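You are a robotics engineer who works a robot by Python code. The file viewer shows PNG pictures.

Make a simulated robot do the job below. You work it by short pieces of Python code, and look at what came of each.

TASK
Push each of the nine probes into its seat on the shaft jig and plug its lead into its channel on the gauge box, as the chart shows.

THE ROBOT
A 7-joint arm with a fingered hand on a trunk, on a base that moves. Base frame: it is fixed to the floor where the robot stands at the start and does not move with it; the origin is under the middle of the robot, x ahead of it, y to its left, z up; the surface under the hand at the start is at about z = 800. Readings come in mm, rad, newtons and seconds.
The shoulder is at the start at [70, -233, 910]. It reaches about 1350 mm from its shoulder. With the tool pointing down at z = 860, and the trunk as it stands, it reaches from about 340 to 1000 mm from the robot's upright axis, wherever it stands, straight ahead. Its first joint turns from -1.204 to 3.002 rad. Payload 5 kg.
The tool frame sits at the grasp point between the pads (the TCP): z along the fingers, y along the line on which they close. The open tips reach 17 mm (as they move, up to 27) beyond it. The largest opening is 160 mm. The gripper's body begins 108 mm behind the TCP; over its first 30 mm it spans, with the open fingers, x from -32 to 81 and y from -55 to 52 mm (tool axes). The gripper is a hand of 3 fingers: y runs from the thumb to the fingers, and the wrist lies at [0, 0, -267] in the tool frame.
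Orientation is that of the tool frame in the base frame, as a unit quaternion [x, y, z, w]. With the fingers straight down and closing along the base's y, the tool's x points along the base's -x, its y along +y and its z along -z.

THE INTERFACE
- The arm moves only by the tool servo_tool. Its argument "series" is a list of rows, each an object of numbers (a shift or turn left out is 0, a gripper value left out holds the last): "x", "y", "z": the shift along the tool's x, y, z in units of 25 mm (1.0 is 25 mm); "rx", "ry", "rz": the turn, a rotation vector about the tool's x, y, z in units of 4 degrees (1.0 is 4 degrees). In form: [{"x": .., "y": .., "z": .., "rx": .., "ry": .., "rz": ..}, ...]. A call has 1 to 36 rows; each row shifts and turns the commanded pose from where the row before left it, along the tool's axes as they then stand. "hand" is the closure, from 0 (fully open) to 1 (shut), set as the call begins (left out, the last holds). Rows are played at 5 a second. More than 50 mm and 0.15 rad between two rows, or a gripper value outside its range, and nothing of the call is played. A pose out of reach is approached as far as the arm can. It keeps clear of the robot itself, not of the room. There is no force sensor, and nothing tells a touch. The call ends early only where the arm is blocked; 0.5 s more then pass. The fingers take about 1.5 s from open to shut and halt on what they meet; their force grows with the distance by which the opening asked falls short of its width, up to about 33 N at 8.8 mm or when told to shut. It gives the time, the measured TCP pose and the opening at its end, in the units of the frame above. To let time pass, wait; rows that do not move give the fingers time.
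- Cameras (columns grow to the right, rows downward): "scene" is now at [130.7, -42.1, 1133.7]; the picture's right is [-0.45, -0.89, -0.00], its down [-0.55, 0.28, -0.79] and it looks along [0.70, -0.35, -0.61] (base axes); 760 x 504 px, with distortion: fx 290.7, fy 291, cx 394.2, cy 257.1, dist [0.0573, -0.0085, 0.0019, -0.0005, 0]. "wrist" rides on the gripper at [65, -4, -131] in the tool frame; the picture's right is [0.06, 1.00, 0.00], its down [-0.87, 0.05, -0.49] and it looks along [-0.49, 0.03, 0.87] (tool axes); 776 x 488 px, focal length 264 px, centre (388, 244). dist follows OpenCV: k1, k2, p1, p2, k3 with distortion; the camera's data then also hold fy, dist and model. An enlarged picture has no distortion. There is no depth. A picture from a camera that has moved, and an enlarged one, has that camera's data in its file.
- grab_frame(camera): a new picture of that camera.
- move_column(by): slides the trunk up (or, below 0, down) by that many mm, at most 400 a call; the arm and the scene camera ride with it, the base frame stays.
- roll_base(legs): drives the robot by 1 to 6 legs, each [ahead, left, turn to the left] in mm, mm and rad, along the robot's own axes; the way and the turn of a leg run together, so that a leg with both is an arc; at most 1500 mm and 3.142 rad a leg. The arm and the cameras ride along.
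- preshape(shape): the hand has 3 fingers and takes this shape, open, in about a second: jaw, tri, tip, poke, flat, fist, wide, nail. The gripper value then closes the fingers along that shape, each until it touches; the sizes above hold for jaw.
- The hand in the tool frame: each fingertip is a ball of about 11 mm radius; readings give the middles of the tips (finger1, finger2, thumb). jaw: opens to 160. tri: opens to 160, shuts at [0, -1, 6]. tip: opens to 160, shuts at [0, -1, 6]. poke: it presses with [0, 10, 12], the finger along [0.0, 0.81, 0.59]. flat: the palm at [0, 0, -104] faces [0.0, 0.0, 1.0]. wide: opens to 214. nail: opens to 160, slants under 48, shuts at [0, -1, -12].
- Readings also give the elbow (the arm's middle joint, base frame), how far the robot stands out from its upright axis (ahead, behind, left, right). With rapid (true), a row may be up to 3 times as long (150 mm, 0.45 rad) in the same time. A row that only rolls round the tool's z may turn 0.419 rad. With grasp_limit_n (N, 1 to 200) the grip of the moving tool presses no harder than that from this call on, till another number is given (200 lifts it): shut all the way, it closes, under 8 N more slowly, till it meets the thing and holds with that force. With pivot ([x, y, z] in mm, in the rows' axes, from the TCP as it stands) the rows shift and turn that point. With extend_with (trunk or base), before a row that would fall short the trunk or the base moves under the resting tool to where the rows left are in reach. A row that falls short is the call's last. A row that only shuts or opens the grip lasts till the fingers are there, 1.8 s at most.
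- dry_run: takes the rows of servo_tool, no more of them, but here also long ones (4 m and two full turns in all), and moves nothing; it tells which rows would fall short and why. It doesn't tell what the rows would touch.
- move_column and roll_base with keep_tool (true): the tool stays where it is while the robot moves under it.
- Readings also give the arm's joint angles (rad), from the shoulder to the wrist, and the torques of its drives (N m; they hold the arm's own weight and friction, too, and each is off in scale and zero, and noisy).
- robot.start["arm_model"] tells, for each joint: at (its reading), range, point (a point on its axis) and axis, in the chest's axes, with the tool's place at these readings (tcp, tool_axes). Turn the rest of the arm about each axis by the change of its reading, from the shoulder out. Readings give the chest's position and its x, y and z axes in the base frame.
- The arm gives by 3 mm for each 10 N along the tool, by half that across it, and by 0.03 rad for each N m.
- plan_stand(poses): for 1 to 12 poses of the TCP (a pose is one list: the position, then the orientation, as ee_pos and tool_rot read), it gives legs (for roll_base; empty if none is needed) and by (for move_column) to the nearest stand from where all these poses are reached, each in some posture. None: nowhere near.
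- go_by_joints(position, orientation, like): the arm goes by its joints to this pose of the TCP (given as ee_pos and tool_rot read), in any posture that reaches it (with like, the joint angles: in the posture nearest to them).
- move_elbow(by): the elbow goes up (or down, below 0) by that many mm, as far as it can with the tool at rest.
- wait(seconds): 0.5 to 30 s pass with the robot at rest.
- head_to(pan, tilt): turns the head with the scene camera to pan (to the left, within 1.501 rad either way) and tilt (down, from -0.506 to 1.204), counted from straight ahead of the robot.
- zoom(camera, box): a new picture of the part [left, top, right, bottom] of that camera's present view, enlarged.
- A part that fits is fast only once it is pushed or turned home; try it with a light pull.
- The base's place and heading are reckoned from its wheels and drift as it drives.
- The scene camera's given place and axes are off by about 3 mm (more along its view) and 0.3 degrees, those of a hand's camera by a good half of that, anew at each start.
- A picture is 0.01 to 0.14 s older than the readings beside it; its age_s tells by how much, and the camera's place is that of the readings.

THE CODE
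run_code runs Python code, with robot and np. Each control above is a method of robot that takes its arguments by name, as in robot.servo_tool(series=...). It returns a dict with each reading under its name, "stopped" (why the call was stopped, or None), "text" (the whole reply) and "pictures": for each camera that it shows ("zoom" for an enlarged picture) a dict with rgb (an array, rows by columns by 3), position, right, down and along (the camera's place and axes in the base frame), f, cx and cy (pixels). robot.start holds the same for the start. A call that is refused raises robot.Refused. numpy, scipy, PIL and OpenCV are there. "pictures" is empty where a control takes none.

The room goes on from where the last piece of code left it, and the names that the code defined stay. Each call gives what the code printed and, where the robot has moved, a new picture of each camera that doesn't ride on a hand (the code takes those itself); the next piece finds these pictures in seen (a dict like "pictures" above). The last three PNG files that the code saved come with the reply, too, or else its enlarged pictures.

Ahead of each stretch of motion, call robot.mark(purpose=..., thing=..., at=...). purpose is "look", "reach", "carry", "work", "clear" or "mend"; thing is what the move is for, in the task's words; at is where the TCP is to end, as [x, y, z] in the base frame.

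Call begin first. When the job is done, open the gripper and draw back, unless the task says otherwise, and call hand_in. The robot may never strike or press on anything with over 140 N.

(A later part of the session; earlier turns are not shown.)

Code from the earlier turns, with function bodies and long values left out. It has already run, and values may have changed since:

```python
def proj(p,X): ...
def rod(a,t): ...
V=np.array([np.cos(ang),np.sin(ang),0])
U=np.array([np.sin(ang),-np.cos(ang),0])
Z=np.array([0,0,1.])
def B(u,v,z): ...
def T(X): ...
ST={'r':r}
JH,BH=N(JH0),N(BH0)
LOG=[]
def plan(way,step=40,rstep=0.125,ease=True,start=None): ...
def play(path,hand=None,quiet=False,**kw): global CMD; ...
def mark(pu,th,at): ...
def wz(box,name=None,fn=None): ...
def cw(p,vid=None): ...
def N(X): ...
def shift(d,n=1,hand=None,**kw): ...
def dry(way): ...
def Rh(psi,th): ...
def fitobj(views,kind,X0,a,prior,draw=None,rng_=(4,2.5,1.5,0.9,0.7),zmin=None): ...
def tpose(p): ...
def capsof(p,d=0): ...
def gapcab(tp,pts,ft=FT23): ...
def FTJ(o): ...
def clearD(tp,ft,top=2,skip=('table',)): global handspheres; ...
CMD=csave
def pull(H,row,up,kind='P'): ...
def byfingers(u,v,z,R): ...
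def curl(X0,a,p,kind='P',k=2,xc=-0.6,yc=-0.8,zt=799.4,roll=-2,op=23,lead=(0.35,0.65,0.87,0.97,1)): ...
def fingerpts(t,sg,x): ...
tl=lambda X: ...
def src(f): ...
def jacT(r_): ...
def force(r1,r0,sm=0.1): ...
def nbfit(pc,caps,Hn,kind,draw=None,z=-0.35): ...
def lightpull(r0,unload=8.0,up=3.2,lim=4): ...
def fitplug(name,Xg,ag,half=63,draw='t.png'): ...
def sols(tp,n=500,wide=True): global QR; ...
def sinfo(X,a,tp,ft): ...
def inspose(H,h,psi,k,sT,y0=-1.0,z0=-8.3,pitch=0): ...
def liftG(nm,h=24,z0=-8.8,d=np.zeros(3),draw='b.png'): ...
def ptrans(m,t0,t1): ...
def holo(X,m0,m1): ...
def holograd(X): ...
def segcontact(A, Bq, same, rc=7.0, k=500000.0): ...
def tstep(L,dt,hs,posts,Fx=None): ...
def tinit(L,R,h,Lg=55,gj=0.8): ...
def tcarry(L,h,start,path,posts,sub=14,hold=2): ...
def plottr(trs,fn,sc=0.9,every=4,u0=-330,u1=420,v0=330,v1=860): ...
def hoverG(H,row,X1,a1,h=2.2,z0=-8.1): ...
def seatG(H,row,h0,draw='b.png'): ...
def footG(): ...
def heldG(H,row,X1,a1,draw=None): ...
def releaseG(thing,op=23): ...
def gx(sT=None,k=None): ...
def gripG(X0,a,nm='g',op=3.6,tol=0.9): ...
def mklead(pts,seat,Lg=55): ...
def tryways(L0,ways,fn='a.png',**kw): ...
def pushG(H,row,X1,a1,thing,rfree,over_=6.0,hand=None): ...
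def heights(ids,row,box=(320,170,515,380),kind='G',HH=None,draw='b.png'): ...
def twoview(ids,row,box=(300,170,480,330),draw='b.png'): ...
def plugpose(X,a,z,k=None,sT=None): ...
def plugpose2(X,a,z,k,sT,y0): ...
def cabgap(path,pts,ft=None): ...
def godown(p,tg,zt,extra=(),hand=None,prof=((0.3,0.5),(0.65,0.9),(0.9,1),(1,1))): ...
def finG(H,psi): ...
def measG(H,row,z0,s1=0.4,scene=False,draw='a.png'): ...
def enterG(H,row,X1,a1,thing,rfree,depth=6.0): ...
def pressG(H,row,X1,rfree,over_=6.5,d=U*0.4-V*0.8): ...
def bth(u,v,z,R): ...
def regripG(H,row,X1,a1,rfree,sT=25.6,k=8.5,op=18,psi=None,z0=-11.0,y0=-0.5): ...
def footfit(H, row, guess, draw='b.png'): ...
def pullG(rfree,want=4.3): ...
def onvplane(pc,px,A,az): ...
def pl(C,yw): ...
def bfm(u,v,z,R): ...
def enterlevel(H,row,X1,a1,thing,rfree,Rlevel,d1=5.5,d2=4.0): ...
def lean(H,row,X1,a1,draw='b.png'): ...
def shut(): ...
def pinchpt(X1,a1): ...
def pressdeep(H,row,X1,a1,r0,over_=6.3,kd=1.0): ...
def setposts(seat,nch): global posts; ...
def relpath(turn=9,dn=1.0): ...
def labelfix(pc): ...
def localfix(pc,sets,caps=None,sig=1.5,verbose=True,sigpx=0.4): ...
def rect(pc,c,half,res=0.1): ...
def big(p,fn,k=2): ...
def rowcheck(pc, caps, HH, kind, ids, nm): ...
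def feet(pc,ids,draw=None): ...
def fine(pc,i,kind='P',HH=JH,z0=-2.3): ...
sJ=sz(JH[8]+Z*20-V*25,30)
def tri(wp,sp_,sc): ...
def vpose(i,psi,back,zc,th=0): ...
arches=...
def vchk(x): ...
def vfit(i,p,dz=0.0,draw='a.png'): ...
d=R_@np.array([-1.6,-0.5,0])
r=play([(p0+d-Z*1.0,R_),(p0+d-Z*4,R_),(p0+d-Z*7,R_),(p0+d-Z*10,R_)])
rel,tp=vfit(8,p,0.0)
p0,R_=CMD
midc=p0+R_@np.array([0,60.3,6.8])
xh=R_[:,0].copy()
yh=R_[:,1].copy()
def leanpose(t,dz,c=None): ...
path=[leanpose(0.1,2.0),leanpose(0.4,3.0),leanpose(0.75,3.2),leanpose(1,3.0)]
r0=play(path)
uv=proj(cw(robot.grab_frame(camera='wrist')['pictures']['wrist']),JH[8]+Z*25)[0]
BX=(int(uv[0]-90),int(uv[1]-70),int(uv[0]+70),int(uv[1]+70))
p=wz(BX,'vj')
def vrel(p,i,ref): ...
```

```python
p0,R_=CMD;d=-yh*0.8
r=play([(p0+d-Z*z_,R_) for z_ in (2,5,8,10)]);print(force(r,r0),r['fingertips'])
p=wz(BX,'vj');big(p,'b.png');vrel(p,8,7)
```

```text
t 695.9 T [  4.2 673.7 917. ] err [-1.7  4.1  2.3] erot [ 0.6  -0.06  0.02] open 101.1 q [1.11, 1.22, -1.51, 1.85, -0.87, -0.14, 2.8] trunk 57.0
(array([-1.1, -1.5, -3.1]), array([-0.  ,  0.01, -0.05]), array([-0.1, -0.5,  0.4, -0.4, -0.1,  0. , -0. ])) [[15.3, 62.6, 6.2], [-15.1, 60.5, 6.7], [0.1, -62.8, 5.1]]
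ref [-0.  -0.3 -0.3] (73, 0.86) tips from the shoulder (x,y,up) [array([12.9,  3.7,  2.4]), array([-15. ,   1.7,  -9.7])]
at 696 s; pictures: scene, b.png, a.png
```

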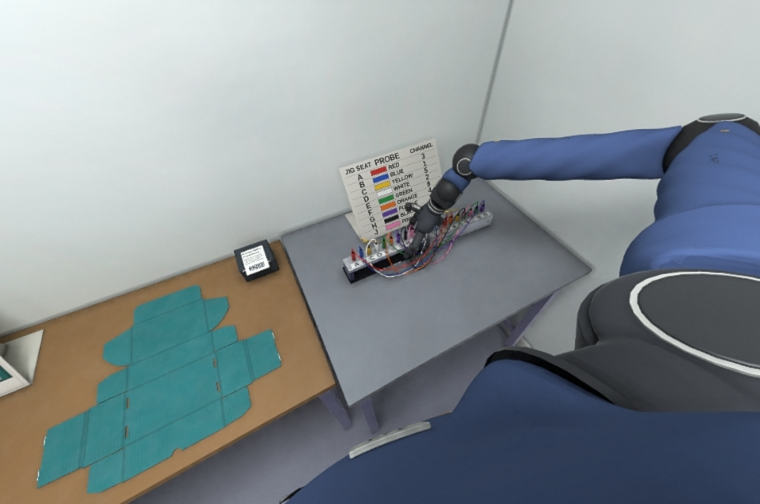

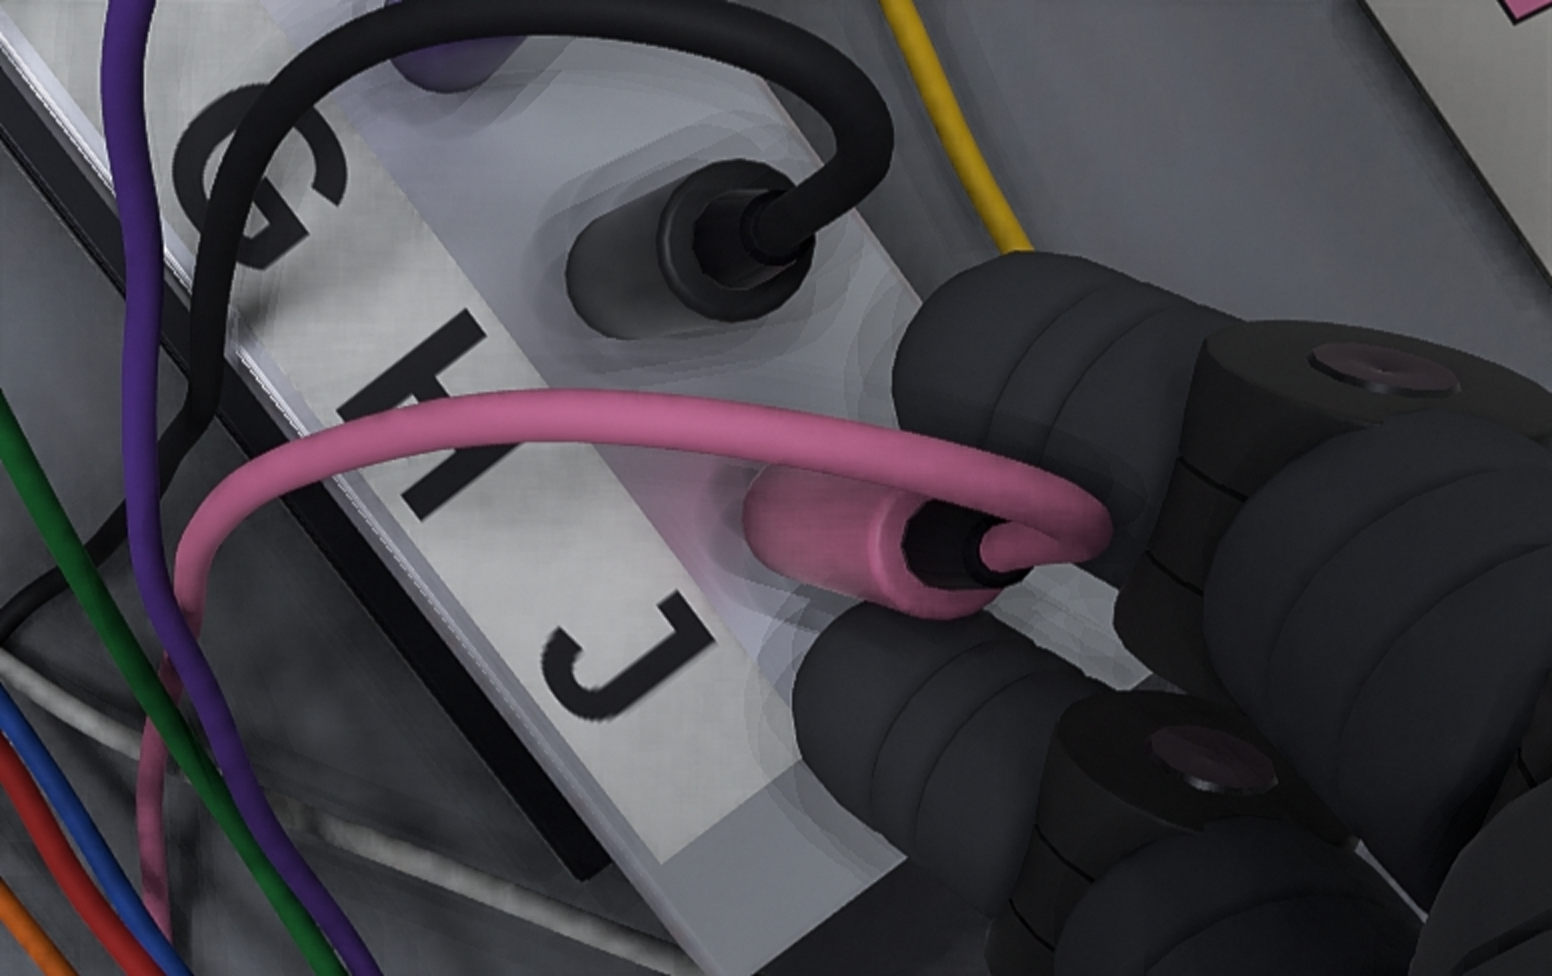

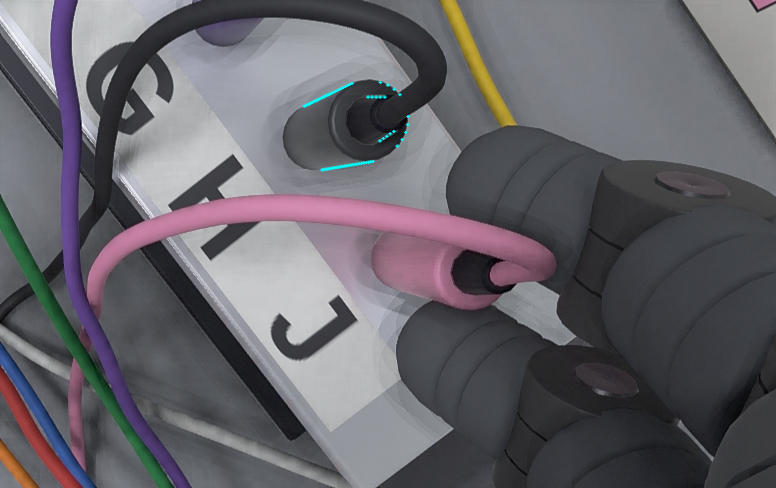

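```python
pu=tri([(1040,350),(1030,280),(990,242),(940,275),(900,360),(893,440),(915,530),(935,650),(965,740),(1030,840)],[(150,222),(146,195),(135,179),(120,200),(124,260),(148,320),(200,375),(265,425),(330,458),(400,475),(480,480)],sJ)
gr=tri([(720,360),(760,510),(830,660),(900,780),(980,870)],[(0,300),(60,355),(130,425),(180,465),(250,492),(330,503),(420,495)],sJ)
print(pu.round(1));print(gr.round(1))
arches['purple']=pu[:,:3];arches['green']=gr[:,:3]
def ppose(i,psi,th,up,x=7.0,y=0.8):
    R=Rh(psi,th);return JH[i]+Z*(36.2+up)-R@np.array([x,y,5.5]),R
def pchk(x,op): return sorted((gapcab(x,a_,FTJ(op))[0],k) for k,a_ in arches.items())[:2],clearD(x,FTJ(op),top=2,skip=('table','J','A'))
for psi in (-42,-33,-25):
    g=ppose(8,psi,22,-6);print(psi,pchk(g,30),pchk(g,8))
g=ppose(8,-30,22,-6);pa=plan([g],step=12,rstep=0.06,ease=False)
for i,x in enumerate(pa):
    op=max(160-107*(0.25+0.2*(i+1)),30);print(round(op),pchk(x,op))
print(dry(pa)[:60]);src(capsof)
```

```text
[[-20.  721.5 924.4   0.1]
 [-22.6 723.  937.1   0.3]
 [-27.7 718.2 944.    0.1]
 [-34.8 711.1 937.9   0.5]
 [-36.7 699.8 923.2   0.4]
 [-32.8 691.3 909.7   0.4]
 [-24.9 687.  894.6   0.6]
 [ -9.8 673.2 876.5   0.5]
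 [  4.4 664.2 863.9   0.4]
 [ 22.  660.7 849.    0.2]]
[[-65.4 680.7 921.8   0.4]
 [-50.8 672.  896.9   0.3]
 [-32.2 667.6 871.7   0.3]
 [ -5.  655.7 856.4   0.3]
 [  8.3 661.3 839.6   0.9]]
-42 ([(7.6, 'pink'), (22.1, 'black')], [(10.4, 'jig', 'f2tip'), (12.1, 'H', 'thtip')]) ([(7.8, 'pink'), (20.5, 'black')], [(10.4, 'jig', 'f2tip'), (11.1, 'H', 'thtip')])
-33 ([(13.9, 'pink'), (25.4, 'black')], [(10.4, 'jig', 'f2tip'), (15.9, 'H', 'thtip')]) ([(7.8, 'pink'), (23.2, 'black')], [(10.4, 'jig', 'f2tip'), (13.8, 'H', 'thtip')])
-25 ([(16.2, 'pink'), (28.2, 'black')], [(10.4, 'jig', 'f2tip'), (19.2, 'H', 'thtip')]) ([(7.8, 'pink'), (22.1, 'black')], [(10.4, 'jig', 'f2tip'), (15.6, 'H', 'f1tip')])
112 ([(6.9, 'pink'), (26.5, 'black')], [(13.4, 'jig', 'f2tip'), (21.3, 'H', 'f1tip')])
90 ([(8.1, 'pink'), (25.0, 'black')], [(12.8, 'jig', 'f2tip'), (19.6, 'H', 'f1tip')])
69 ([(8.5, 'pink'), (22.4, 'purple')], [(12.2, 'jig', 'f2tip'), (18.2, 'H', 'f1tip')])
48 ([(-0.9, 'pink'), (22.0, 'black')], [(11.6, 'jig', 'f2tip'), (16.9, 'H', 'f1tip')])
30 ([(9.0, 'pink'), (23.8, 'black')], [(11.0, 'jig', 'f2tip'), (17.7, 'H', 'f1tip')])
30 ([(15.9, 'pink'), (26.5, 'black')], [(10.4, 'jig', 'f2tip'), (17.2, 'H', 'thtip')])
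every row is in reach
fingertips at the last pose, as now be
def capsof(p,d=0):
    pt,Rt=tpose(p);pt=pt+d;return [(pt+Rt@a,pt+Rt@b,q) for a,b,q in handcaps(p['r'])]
at 696 s; pictures: scene
```

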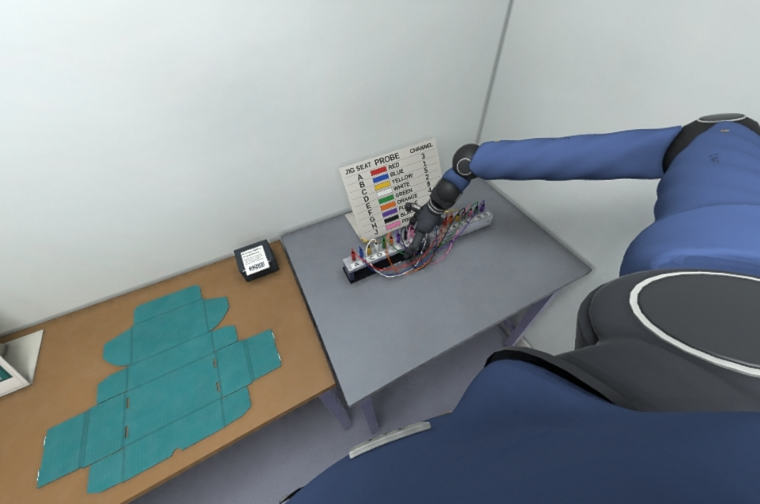

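```python
g=ppose(8,-30,22,-6);g=(g[0]+U*1.9-V*3.5,g[1])
mark('mend','pink probe',g[0])
r=robot.preshape(shape='jaw');ST['r']=r;print(r['clock'],r['fingertips'],r['stopped'])
pa=plan([g],step=16,rstep=0.07,ease=False);print(len(pa))
r0=play(pa+[pa[-1]]*2,hand=1-28/160,grasp_limit_n=200);print(r0['fingertips'])
p=wz((300,140,500,330),'vj');big(p,'b.png')
def prel(p,i,dz=0.0,draw='a.png'):
    pc=cw(p);caps=capsof(p);Hh=JH[i];pr=lambda X,a:np.r_[(X[2]-Hh[2]-dz)/0.3,a[:2]/0.01]
    X_,a_,q=fitobj([(pc,caps)],'P',Hh+Z*dz,-Z,pr,draw,rng_=(4,3,2,1.2,0.8,0.6),zmin=Hh[2]+0.5);pt,Rt=tpose(p);c=Rt.T@(X_-pt);al=Rt.T@a_;m=c+al*(5.5-c[2])/al[2]
    print('ABCDEFGHJ'[i],'off seat',T(X_-Hh).round(2),q,'axis at the tips',m.round(1),'s',round((c[2]-5.5)/al[2],1));return m,X_
m,XJ=prel(p,8,0.3);prel(p,7,-0.3,None)
```

```text
696.8 [[15.1, 90.4, 5.6], [-15.3, 90.0, 5.8], [0.4, -91.1, 5.5]] None
4
t 698.5 T [ 46.1 715.3 908.7] err [-2.4  4.5 -2.3] erot [ 0.33  0.44 -0.29] open 63.4 q [1.16, 1.18, -1.53, 1.65, -0.91, 0.04, 2.51] trunk 57.0
[[15.2, 35.6, 6.7], [-15.2, 34.8, 5.2], [0.1, -50.4, 5.2]]
code24:31: RuntimeWarning: invalid value encountered in sqrt
  nn=c*w+sg*np.sqrt(1-c*c)*t;pts.append((s,r_,np.arctan2(sg*np.sqrt(1-c*c),c)));nrm.append(0)
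J off seat [-2.17 -1.13  0.3 ] (12, 0.83) axis at the tips [ 7.4 -0.8  5.5] s 29.5
H off seat [-0.05  0.55 -0.29] (73, 0.9) axis at the tips [ 34.6 -13.    5.5] s 40.4
at 699 s; pictures: scene, b.png, a.png
```

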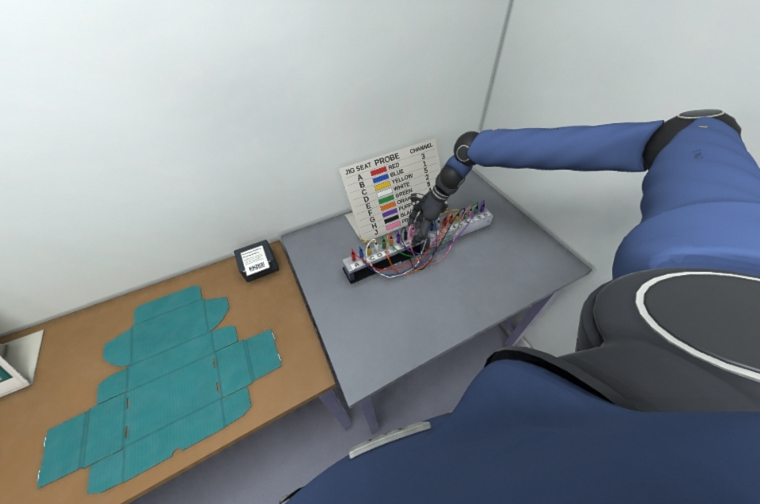

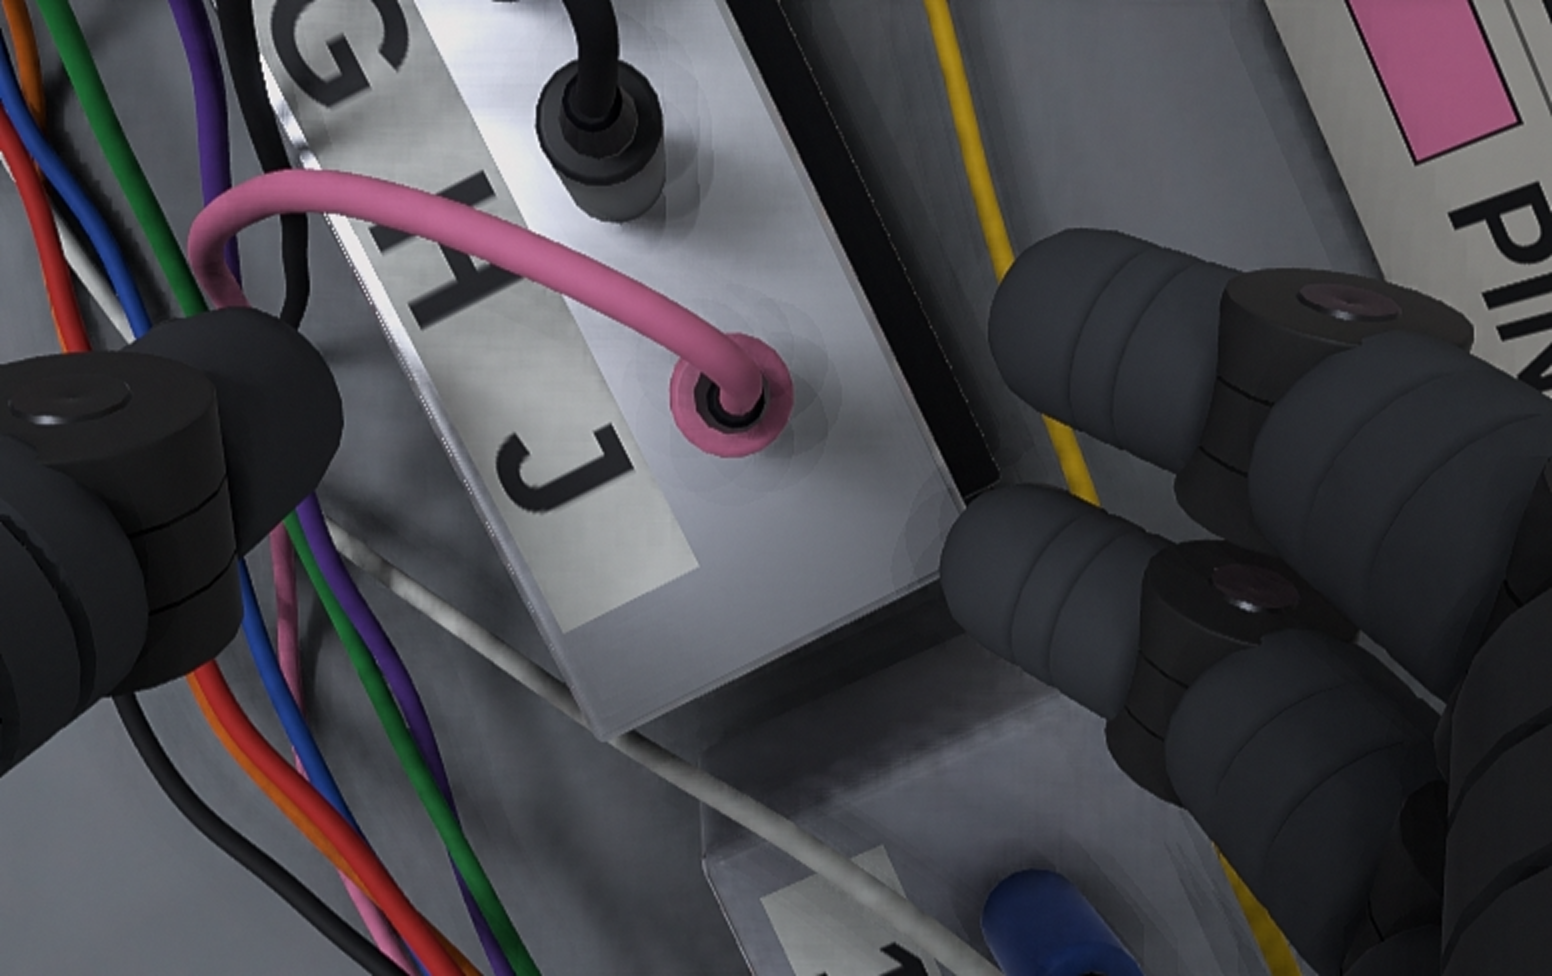

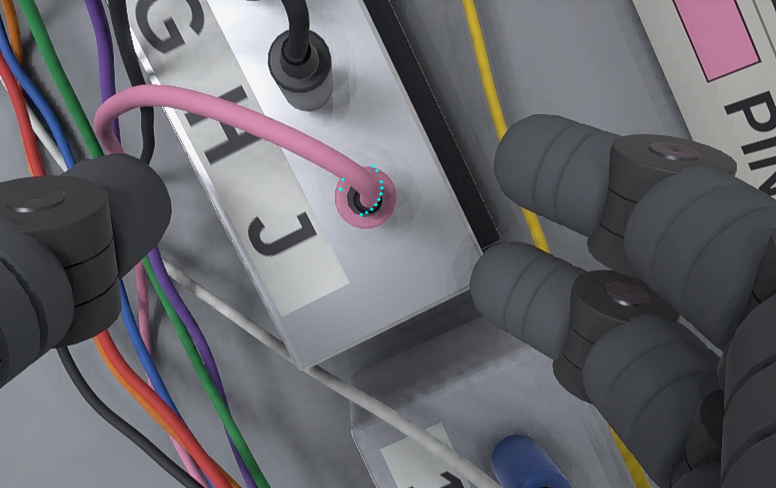

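```python
p0,R_=CMD;pt,Rt=tpose(p);ax=JH[8]+Z*30;path=[]
for t in (0.3,0.7,1.0):
    Q=rod(Z,np.radians(16*t));path.append((p0+(ax+Q@(pt-ax))-pt,Q@R_))
print(dry(path)[:40],pchk((ax+Q@(pt-ax),Q@Rt),90),pchk((ax+Q@(pt-ax),Q@Rt),60),pchk((ax+Q@(pt-ax),Q@Rt),8))
r=play(path,hand=1-88/160);print(r['fingertips'])
r0=robot.servo_tool(series=[{}],hand=1-24/160);ST['r']=r0;print(r0['clock'],r0['opening'],r0['fingertips'])
p=wz((300,140,500,330),'vj');big(p,'b.png')
def prel2(p,i,ref,draw='a.png'):
    pc=cw(p);caps=capsof(p);Hh=JH[ref];pr=lambda X,a:np.r_[(X[2]-Hh[2]+0.3)/0.3,a[:2]/0.01]
    X_,a_,q=fitobj([(pc,caps)],'P',Hh-Z*0.3,-Z,pr,draw,rng_=(4,3,2,1.2,0.8,0.6),zmin=Hh[2]+0.5);pt,Rt=tpose(p);pt=pt-(X_-Hh+Z*0.3);c=Rt.T@(JH[i]-pt);al=-Rt.T@Z;m=c+al*(5.5-c[2])/al[2]
    print('ref off',T(X_-Hh).round(2),q,'axis at the tips',m.round(1),'s',round((c[2]-5.5)/al[2],1));return m
m=prel2(p,8,7)
```

```text
every row is in reach
fingertips at the  ([(19.8, 'pink'), (35.1, 'purple')], [(22.5, 'jig', 'f2tip'), (39.6, 'box', 'f2tip')]) ([(19.7, 'pink'), (38.0, 'purple')], [(12.8, 'jig', 'f2tip'), (32.1, 'H', 'thtip')]) ([(8.1, 'pink'), (18.7, 'black')], [(9.7, 'jig', 'f2tip'), (11.8, 'H', 'f1tip')])
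t 700.1 T [ 47.9 716.9 909.2] err [-1.7  4.3 -1.8] erot [ 0.46  0.44 -0.21] open 87.3 q [1.21, 1.13, -1.58, 1.56, -0.99, 0.16, 2.22] trunk 57.0
[[14.4, 54.8, 6.3], [-15.0, 54.1, 6.2], [0.7, -56.1, 5.4]]
702.0 23.7 [[15.2, 22.6, 6.0], [-15.6, 22.2, 5.8], [-0.5, -22.9, 5.0]]
ref off [ 0.14  1.11 -0.32] (73, 0.95) axis at the tips [6.5 2.2 5.5] s 28.0
at 702 s; pictures: scene, b.png, a.png
```

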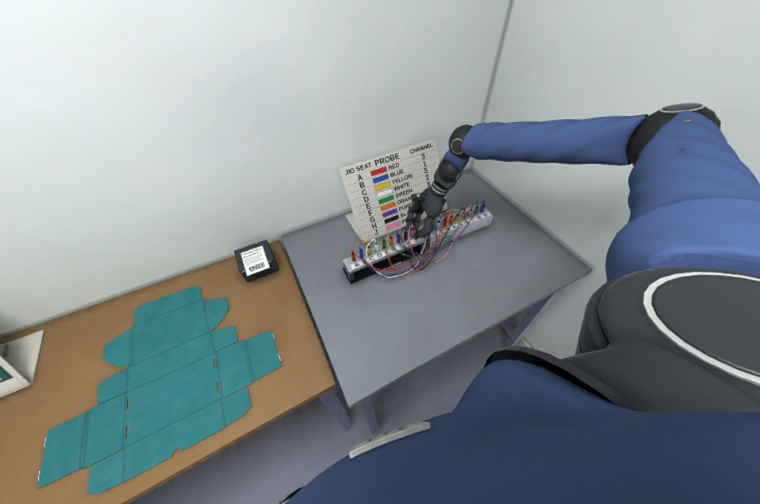

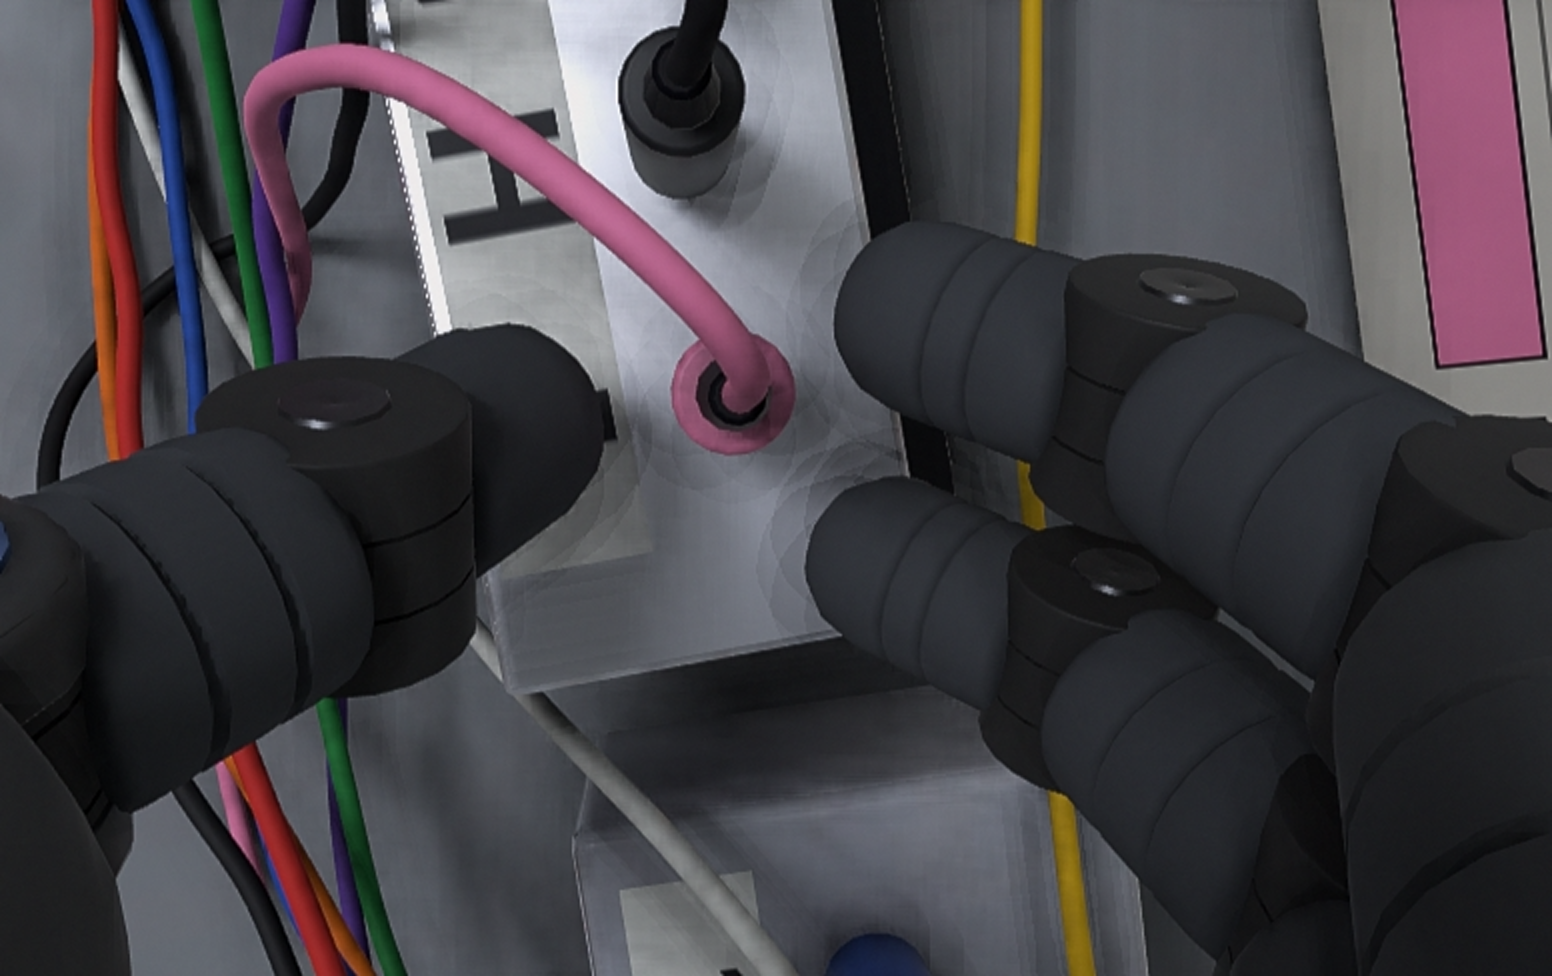

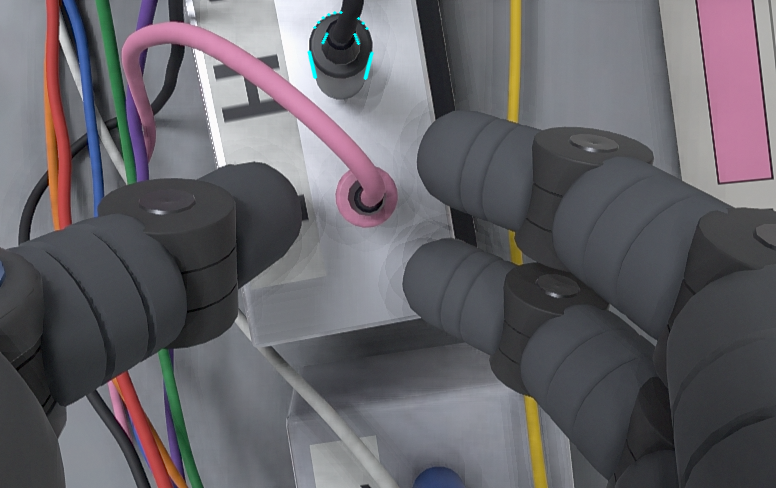

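```python
p0,R_=CMD;xh=R_[:,0].copy();xh[2]=0;xh/=np.linalg.norm(xh);yh=R_[:,1]
r0=play([(p0-xh*2.0+yh*1.3,R_)])
r=shut();print(force(r,r0)[0])
p=wz((300,140,500,330),'vj');big(p,'b.png');m=prel2(p,8,7)
```

```text
t 702.4 T [ 48.8 717.7 910.7] err [-3.   4.3 -0.3] erot [ 0.22  0.51 -0.16] open 23.4 q [1.21, 1.13, -1.58, 1.56, -1.0, 0.16, 2.22] trunk 57.0
703.7 5.0 [[15.2, 15.5, 5.5], [-14.5, 7.3, 6.4], [0.0, -15.0, 3.6]]
[ 0.2  0.4 -0.6]
ref off [ 0.4   0.27 -0.31] (71, 0.92) axis at the tips [8.3 1.  5.5] s 29.1
at 704 s; pictures: scene, b.png, a.png
```

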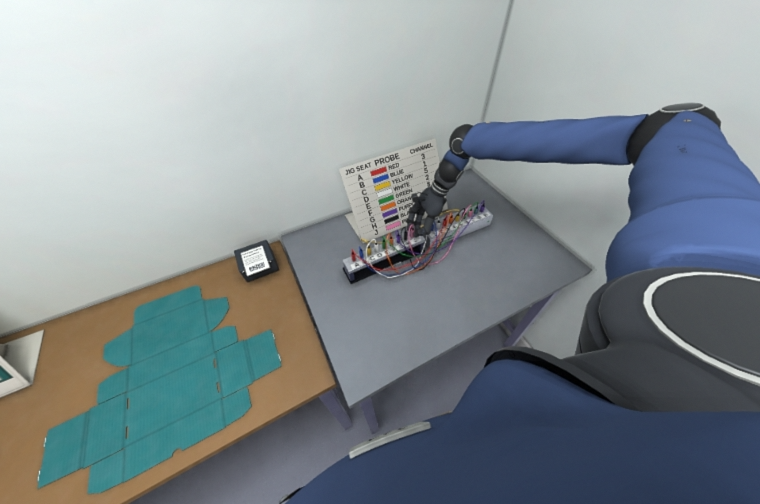

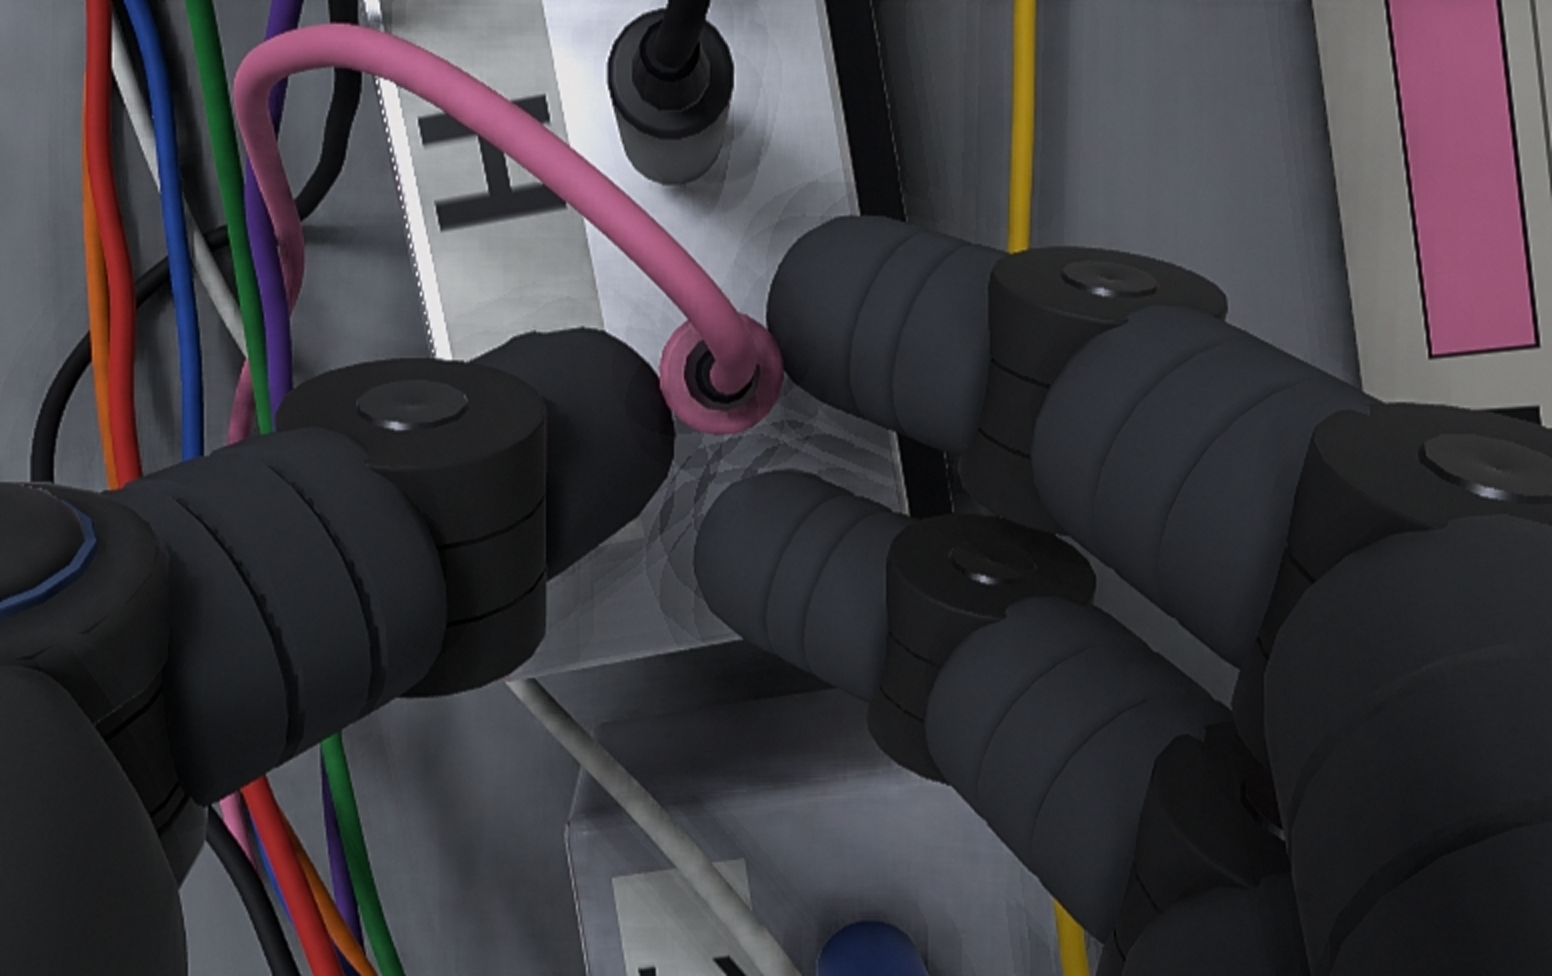

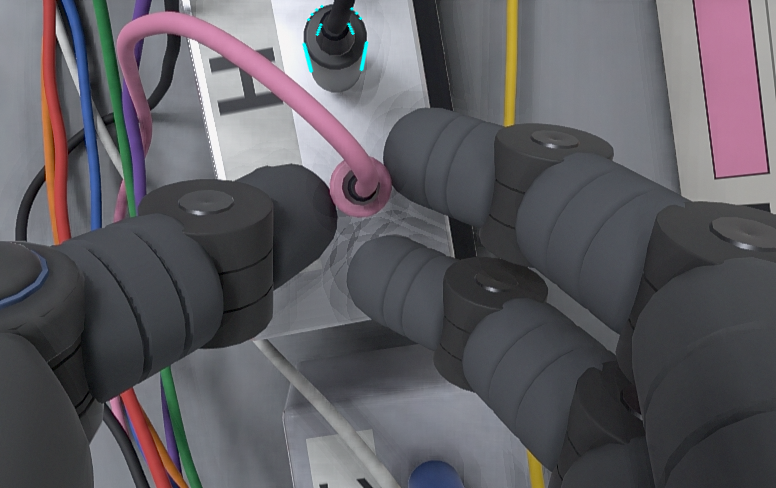

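```python
p0,R_=CMD;rS=r
r=play([(p0-Z*z_,R_) for z_ in (2,4.5,6.5)]);print(force(r,rS),r['fingertips'])
p=wz((300,140,500,330),'vj');big(p,'b.png');m=prel2(p,8,7)
```

```text
t 704.7 T [ 49.6 715.  908.4] err [-2.3  1.6  3.9] erot [ 0.29  0.75 -0.17] open 3.5 q [1.21, 1.13, -1.58, 1.55, -0.99, 0.16, 2.21] trunk 57.0
(array([  2.4,   4. , -12. ]), array([-0.01,  0.01,  0.01]), array([-0. ,  0.2,  0. ,  0.5,  0. , -0.1,  0. ])) [[15.2, 15.5, 5.5], [-15.4, 0.2, 1.4], [0.7, -10.7, 3.0]]
ref off [-0.92  0.45 -0.31] (70, 0.93) axis at the tips [8.4 2.2 5.5] s 27.0
at 705 s; pictures: scene, b.png, a.png
```

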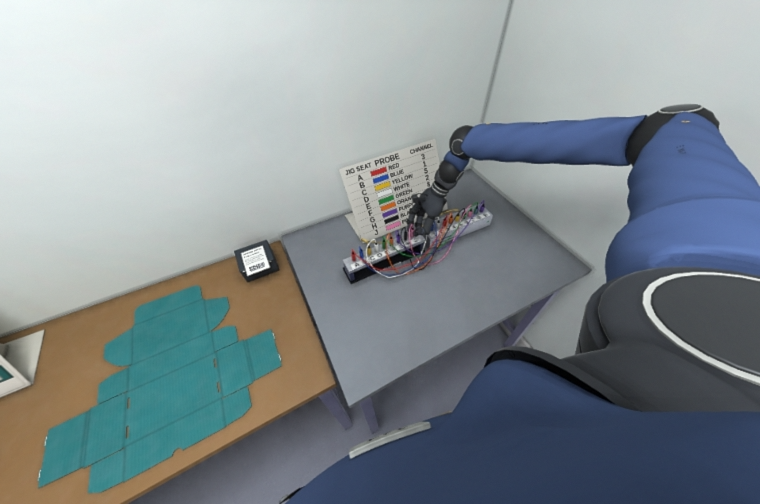

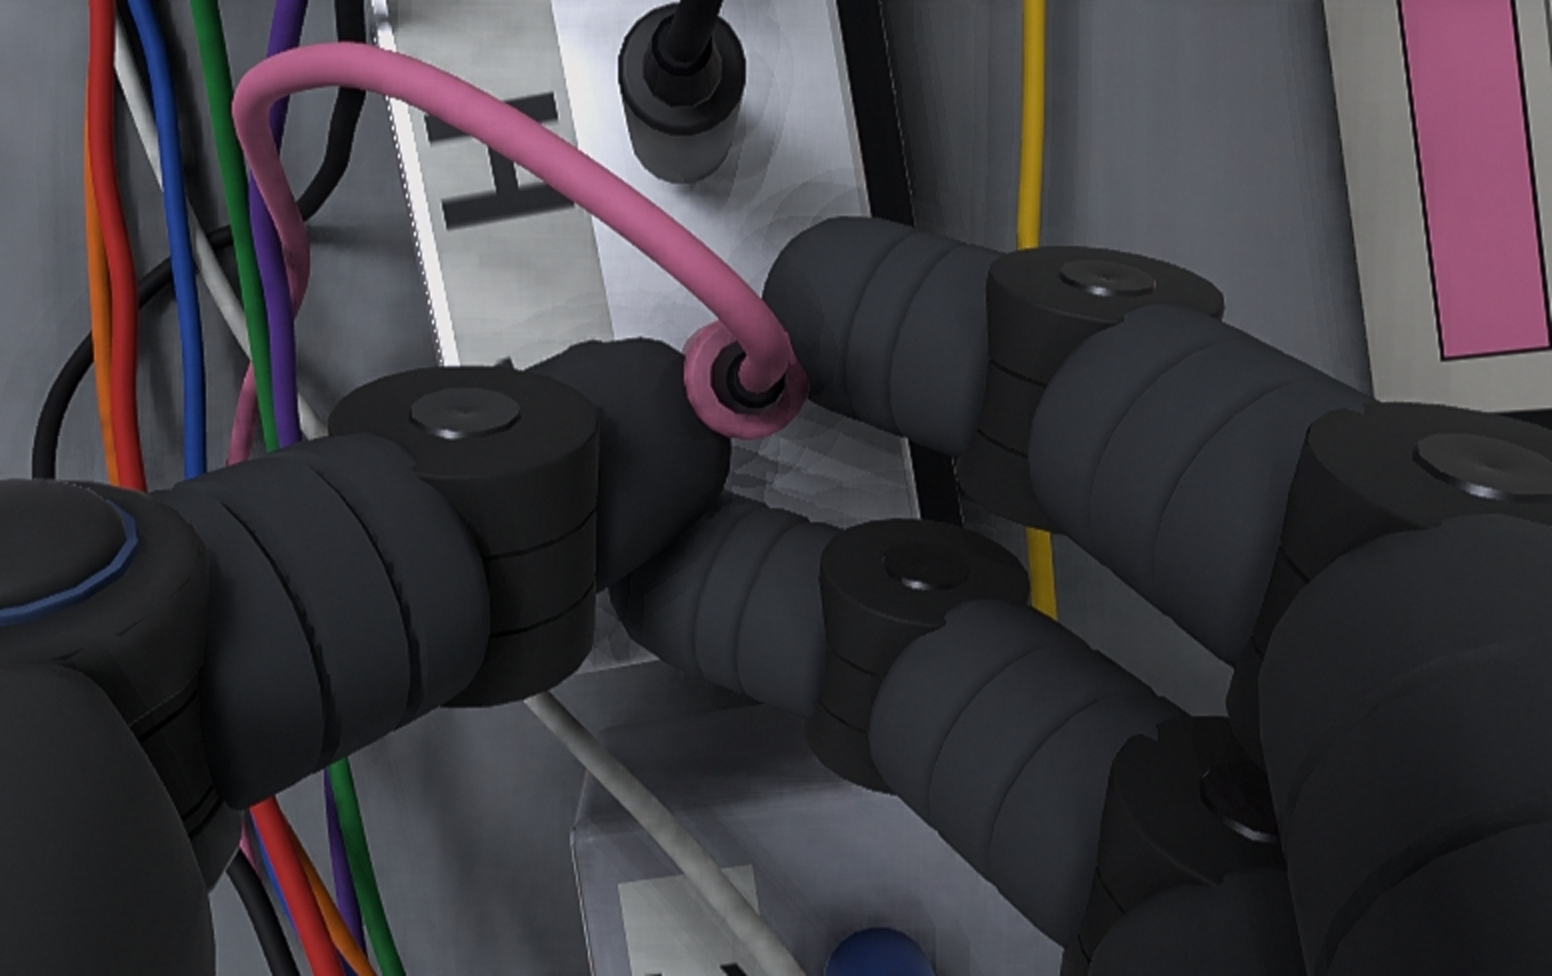

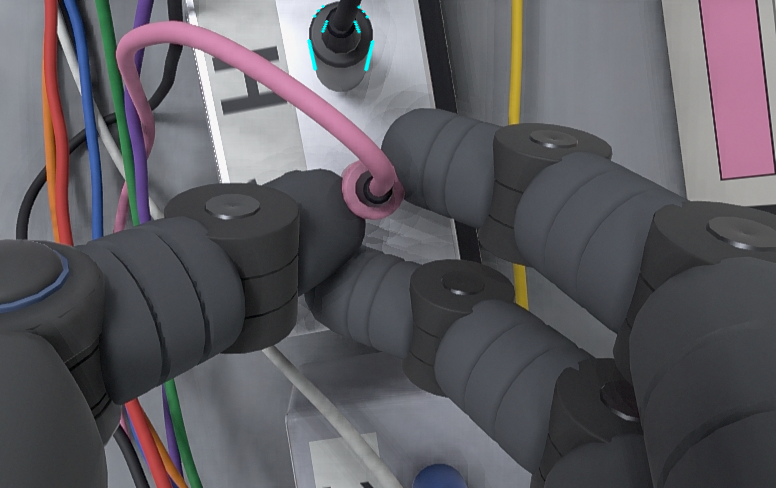

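```python
p0,R_=CMD
r=play([(p0-Z*1.7-U*0.4-V*0.8,R_)]);print(force(r,rS),r['fingertips'])
p=wz((300,140,500,330),'vj');m=prel2(p,8,7)
# plan the way to the red probe
for psi,th,x in ((-15,-20,-7.5),(-25,-20,-7.5),(-15,0,-7.5),(-30,0,-7.5),(30,20,7.5),(45,22,7.5)):
    g=ppose(0,psi,th,-7,x=x);print(psi,th,x,[pchk(g,o) for o in (40,24,6)])
```

```text
t 705.0 T [ 49.5 714.9 908.2] err [-2.   2.3  5.4] erot [ 0.38  0.69 -0.13] open 3.5 q [1.2, 1.13, -1.58, 1.55, -0.99, 0.16, 2.21] trunk 57.0
(array([  1.4,   2.8, -13.5]), array([-0.03,  0.  , -0.05]), array([-0.5,  0.5,  0.2,  0.4,  0.1, -0. , -0. ])) [[15.2, 15.5, 5.5], [-15.4, 0.2, 1.4], [0.7, -9.0, 2.7]]
ref off [-0.95  0.51 -0.3 ] (70, 0.91) axis at the tips [8.3 2.3 5.5] s 26.8
-15 -20 -7.5 [([(16.5, 'red'), (23.4, 'blue')], [(13.3, 'jig', 'f1tip'), (14.1, 'B', 'f2tip')]), ([(14.8, 'red'), (18.7, 'blue')], [(8.9, 'B', 'f2tip'), (10.4, 'jig', 'f1tip')]), ([(9.4, 'red'), (15.3, 'blue')], [(5.1, 'B', 'f2tip'), (9.9, 'jig', 'f1tip')])]
-25 -20 -7.5 [([(19.2, 'blue'), (21.4, 'red')], [(9.4, 'B', 'f2tip'), (14.2, 'jig', 'f1tip')]), ([(15.3, 'blue'), (15.8, 'red')], [(4.9, 'B', 'f2tip'), (11.0, 'jig', 'f1tip')]), ([(9.3, 'red'), (13.1, 'blue')], [(2.6, 'B', 'f2tip'), (9.9, 'jig', 'f1tip')])]
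-15 0 -7.5 [([(6.9, 'red'), (22.4, 'blue')], [(13.9, 'B', 'f2tip'), (17.7, 'jig', 'thtip')]), ([(4.7, 'red'), (19.8, 'blue')], [(8.7, 'B', 'f2tip'), (17.6, 'jig', 'f2tip')]), ([(2.3, 'red'), (16.0, 'blue')], [(4.8, 'B', 'f2tip'), (17.6, 'jig', 'f1tip')])]
-30 0 -7.5 [([(15.2, 'red'), (15.6, 'yel')], [(6.8, 'B', 'f2tip'), (17.6, 'jig', 'f2tip')]), ([(12.6, 'red'), (14.4, 'blue')], [(2.6, 'B', 'f2tip'), (17.6, 'jig', 'f2tip')]), ([(9.8, 'red'), (11.2, 'blue')], [(1.2, 'B', 'f2tip'), (17.6, 'jig', 'f2tip')])]
30 20 7.5 [([(0.1, 'blue'), (17.9, 'red')], [(7.4, 'B', 'thtip'), (14.5, 'jig', 'f2tip')]), ([(-1.2, 'blue'), (15.8, 'red')], [(2.5, 'B', 'thtip'), (11.3, 'jig', 'f2tip')]), ([(-2.1, 'blue'), (9.4, 'red')], [(-1.9, 'B', 'thd'), (9.9, 'jig', 'f2tip')])]
45 22 7.5 [([(3.9, 'blue'), (9.4, 'yel')], [(-0.2, 'B', 'thtip'), (7.9, 'C', 'thk1')]), ([(-2.2, 'blue'), (8.9, 'yel')], [(-5.2, 'B', 'thtip'), (7.5, 'C', 'thk1')]), ([(-8.2, 'blue'), (8.6, 'yel')], [(-8.5, 'B', 'thd'), (7.7, 'C', 'thk1')])]
at 705 s; pictures: scene, a.png
```

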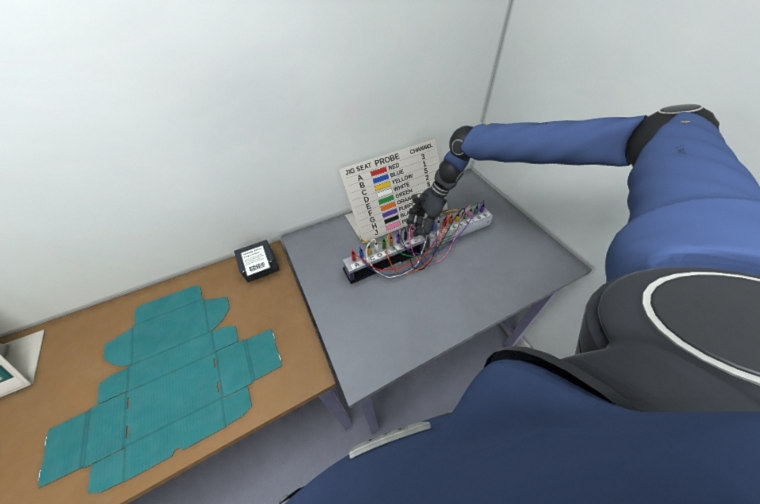

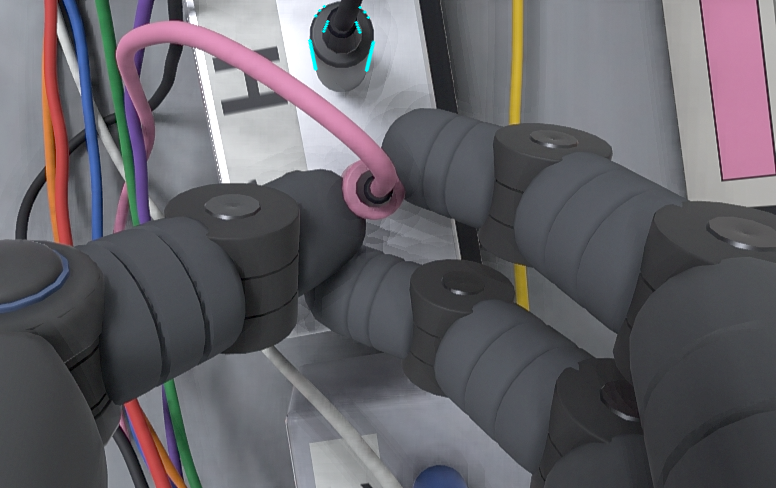

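```python
p0,R_=CMD
r=play([(p0+Z*4.5,R_),(p0+Z*7.6,R_)]);f=force(r,rS)[0];print(f)
if f[2]<1.5:
    r=shift(Z*0.7);f=force(r,rS)[0];print(f)
p=wz((300,140,500,330),'vj');m=prel2(p,8,7,None)
gA=ppose(0,-17,-18,-6,x=-7.5)
p0,R_=CMD;xh=R_[:,0].copy();xh[2]=0;xh/=np.linalg.norm(xh)
way=[(p0-xh*6+Z*12,R_),(p0-xh*14+Z*55,R_),(B(-20,725,1000),Rh(-15,14)),(B(-190,725,1000),Rh(-17,-12)),(gA[0]+Z*55-U*18,gA[1]),(gA[0]+Z*14-U*5,gA[1]),gA]
path=plan(way,step=32,rstep=0.1);print(len(path),dry(path)[:200])
for x in path: print(T(x[0]).round(),pchk(x,34))
```

```text
t 705.9 T [ 48.8 714.3 908.8] err [-2.7  1.7 -1.6] erot [ 0.32  0.42 -0.08] open 3.4 q [1.21, 1.13, -1.57, 1.56, -1.0, 0.16, 2.22] trunk 57.0
[ 1.2 -0.6  2.3]
ref off [-0.3   1.03 -0.3 ] (70, 0.91) axis at the tips [8.3 2.8 5.5] s 27.6
16 would fall short: row 13 (row 13: joint 5, 7 at its end (1 is at the shoulder); short by 10.0 mm and 0.017 rad; another posture of the arm reaches the last pose; with extend_with the robot looks for a
[ 56. 711. 920.] ([(11.4, 'pink'), (30.8, 'black')], [(19.1, 'jig', 'f2tip'), (27.1, 'H', 'f1tip')])
[ 62. 710. 944.] ([(13.7, 'pink'), (36.5, 'black')], [(37.1, 'H', 'f1tip'), (43.0, 'jig', 'f2tip')])
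[ 64. 709. 969.] ([(26.2, 'pink'), (47.1, 'black')], [(51.9, 'H', 'f1tip'), (62.6, '1', 'f2tip')])
[ 45. 715. 985.] ([(29.9, 'pink'), (44.2, 'black')], [(53.8, 'H', 'thtip'), (69.7, 'G', 'thtip')])
[ 10. 722. 996.] ([(36.6, 'pink'), (40.2, 'black')], [(55.2, 'H', 'f2tip'), (59.4, 'G', 'thtip')])
[ -23.  725. 1000.] ([(41.6, 'purple'), (42.2, 'black')], [(58.8, 'H', 'f2tip'), (59.4, 'G', 'f2tip')])
[ -53.  725. 1000.] ([(43.6, 'purple'), (51.4, 'black')], [(59.4, 'G', 'f2tip'), (60.0, 'F', 'thtip')])
[ -85.  725. 1000.] ([(54.5, 'purple'), (54.9, 'yel')], [(60.3, 'E', 'thtip'), (60.3, 'F', 'f2tip')])
[-117.  725. 1000.] ([(38.0, 'yel'), (59.4, 'blue')], [(60.7, 'D', 'thtip'), (60.9, 'C', 'thtip')])
[-148.  725. 1000.] ([(37.2, 'yel'), (42.6, 'blue')], [(60.9, 'B', 'thtip'), (60.9, 'C', 'thtip')])
[-176.  725. 1000.] ([(33.7, 'red'), (39.6, 'blue')], [(60.8, 'B', 'thtip'), (63.2, 'C', 'f2tip')])
[-203.  725.  996.] ([(26.7, 'red'), (45.3, 'blue')], [(59.5, 'B', 'f2tip'), (68.6, 'C', 'f2tip')])
[-226.  724.  971.] ([(21.0, 'red'), (37.1, 'blue')], [(45.5, 'B', 'f2tip'), (65.5, 'C', 'f2tip')])
[-221.  724.  944.] ([(14.3, 'red'), (24.0, 'blue')], [(25.3, 'B', 'f2tip'), (44.6, 'jig', 'f1tip')])
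[-212.  724.  921.] ([(14.0, 'red'), (19.5, 'blue')], [(13.7, 'B', 'f2tip'), (23.0, 'jig', 'f1tip')])
[-209.  724.  911.] ([(15.4, 'red'), (20.4, 'blue')], [(11.1, 'B', 'f2tip'), (13.7, 'jig', 'f1tip')])
at 706 s; pictures: scene, 1370_zoom.png
```

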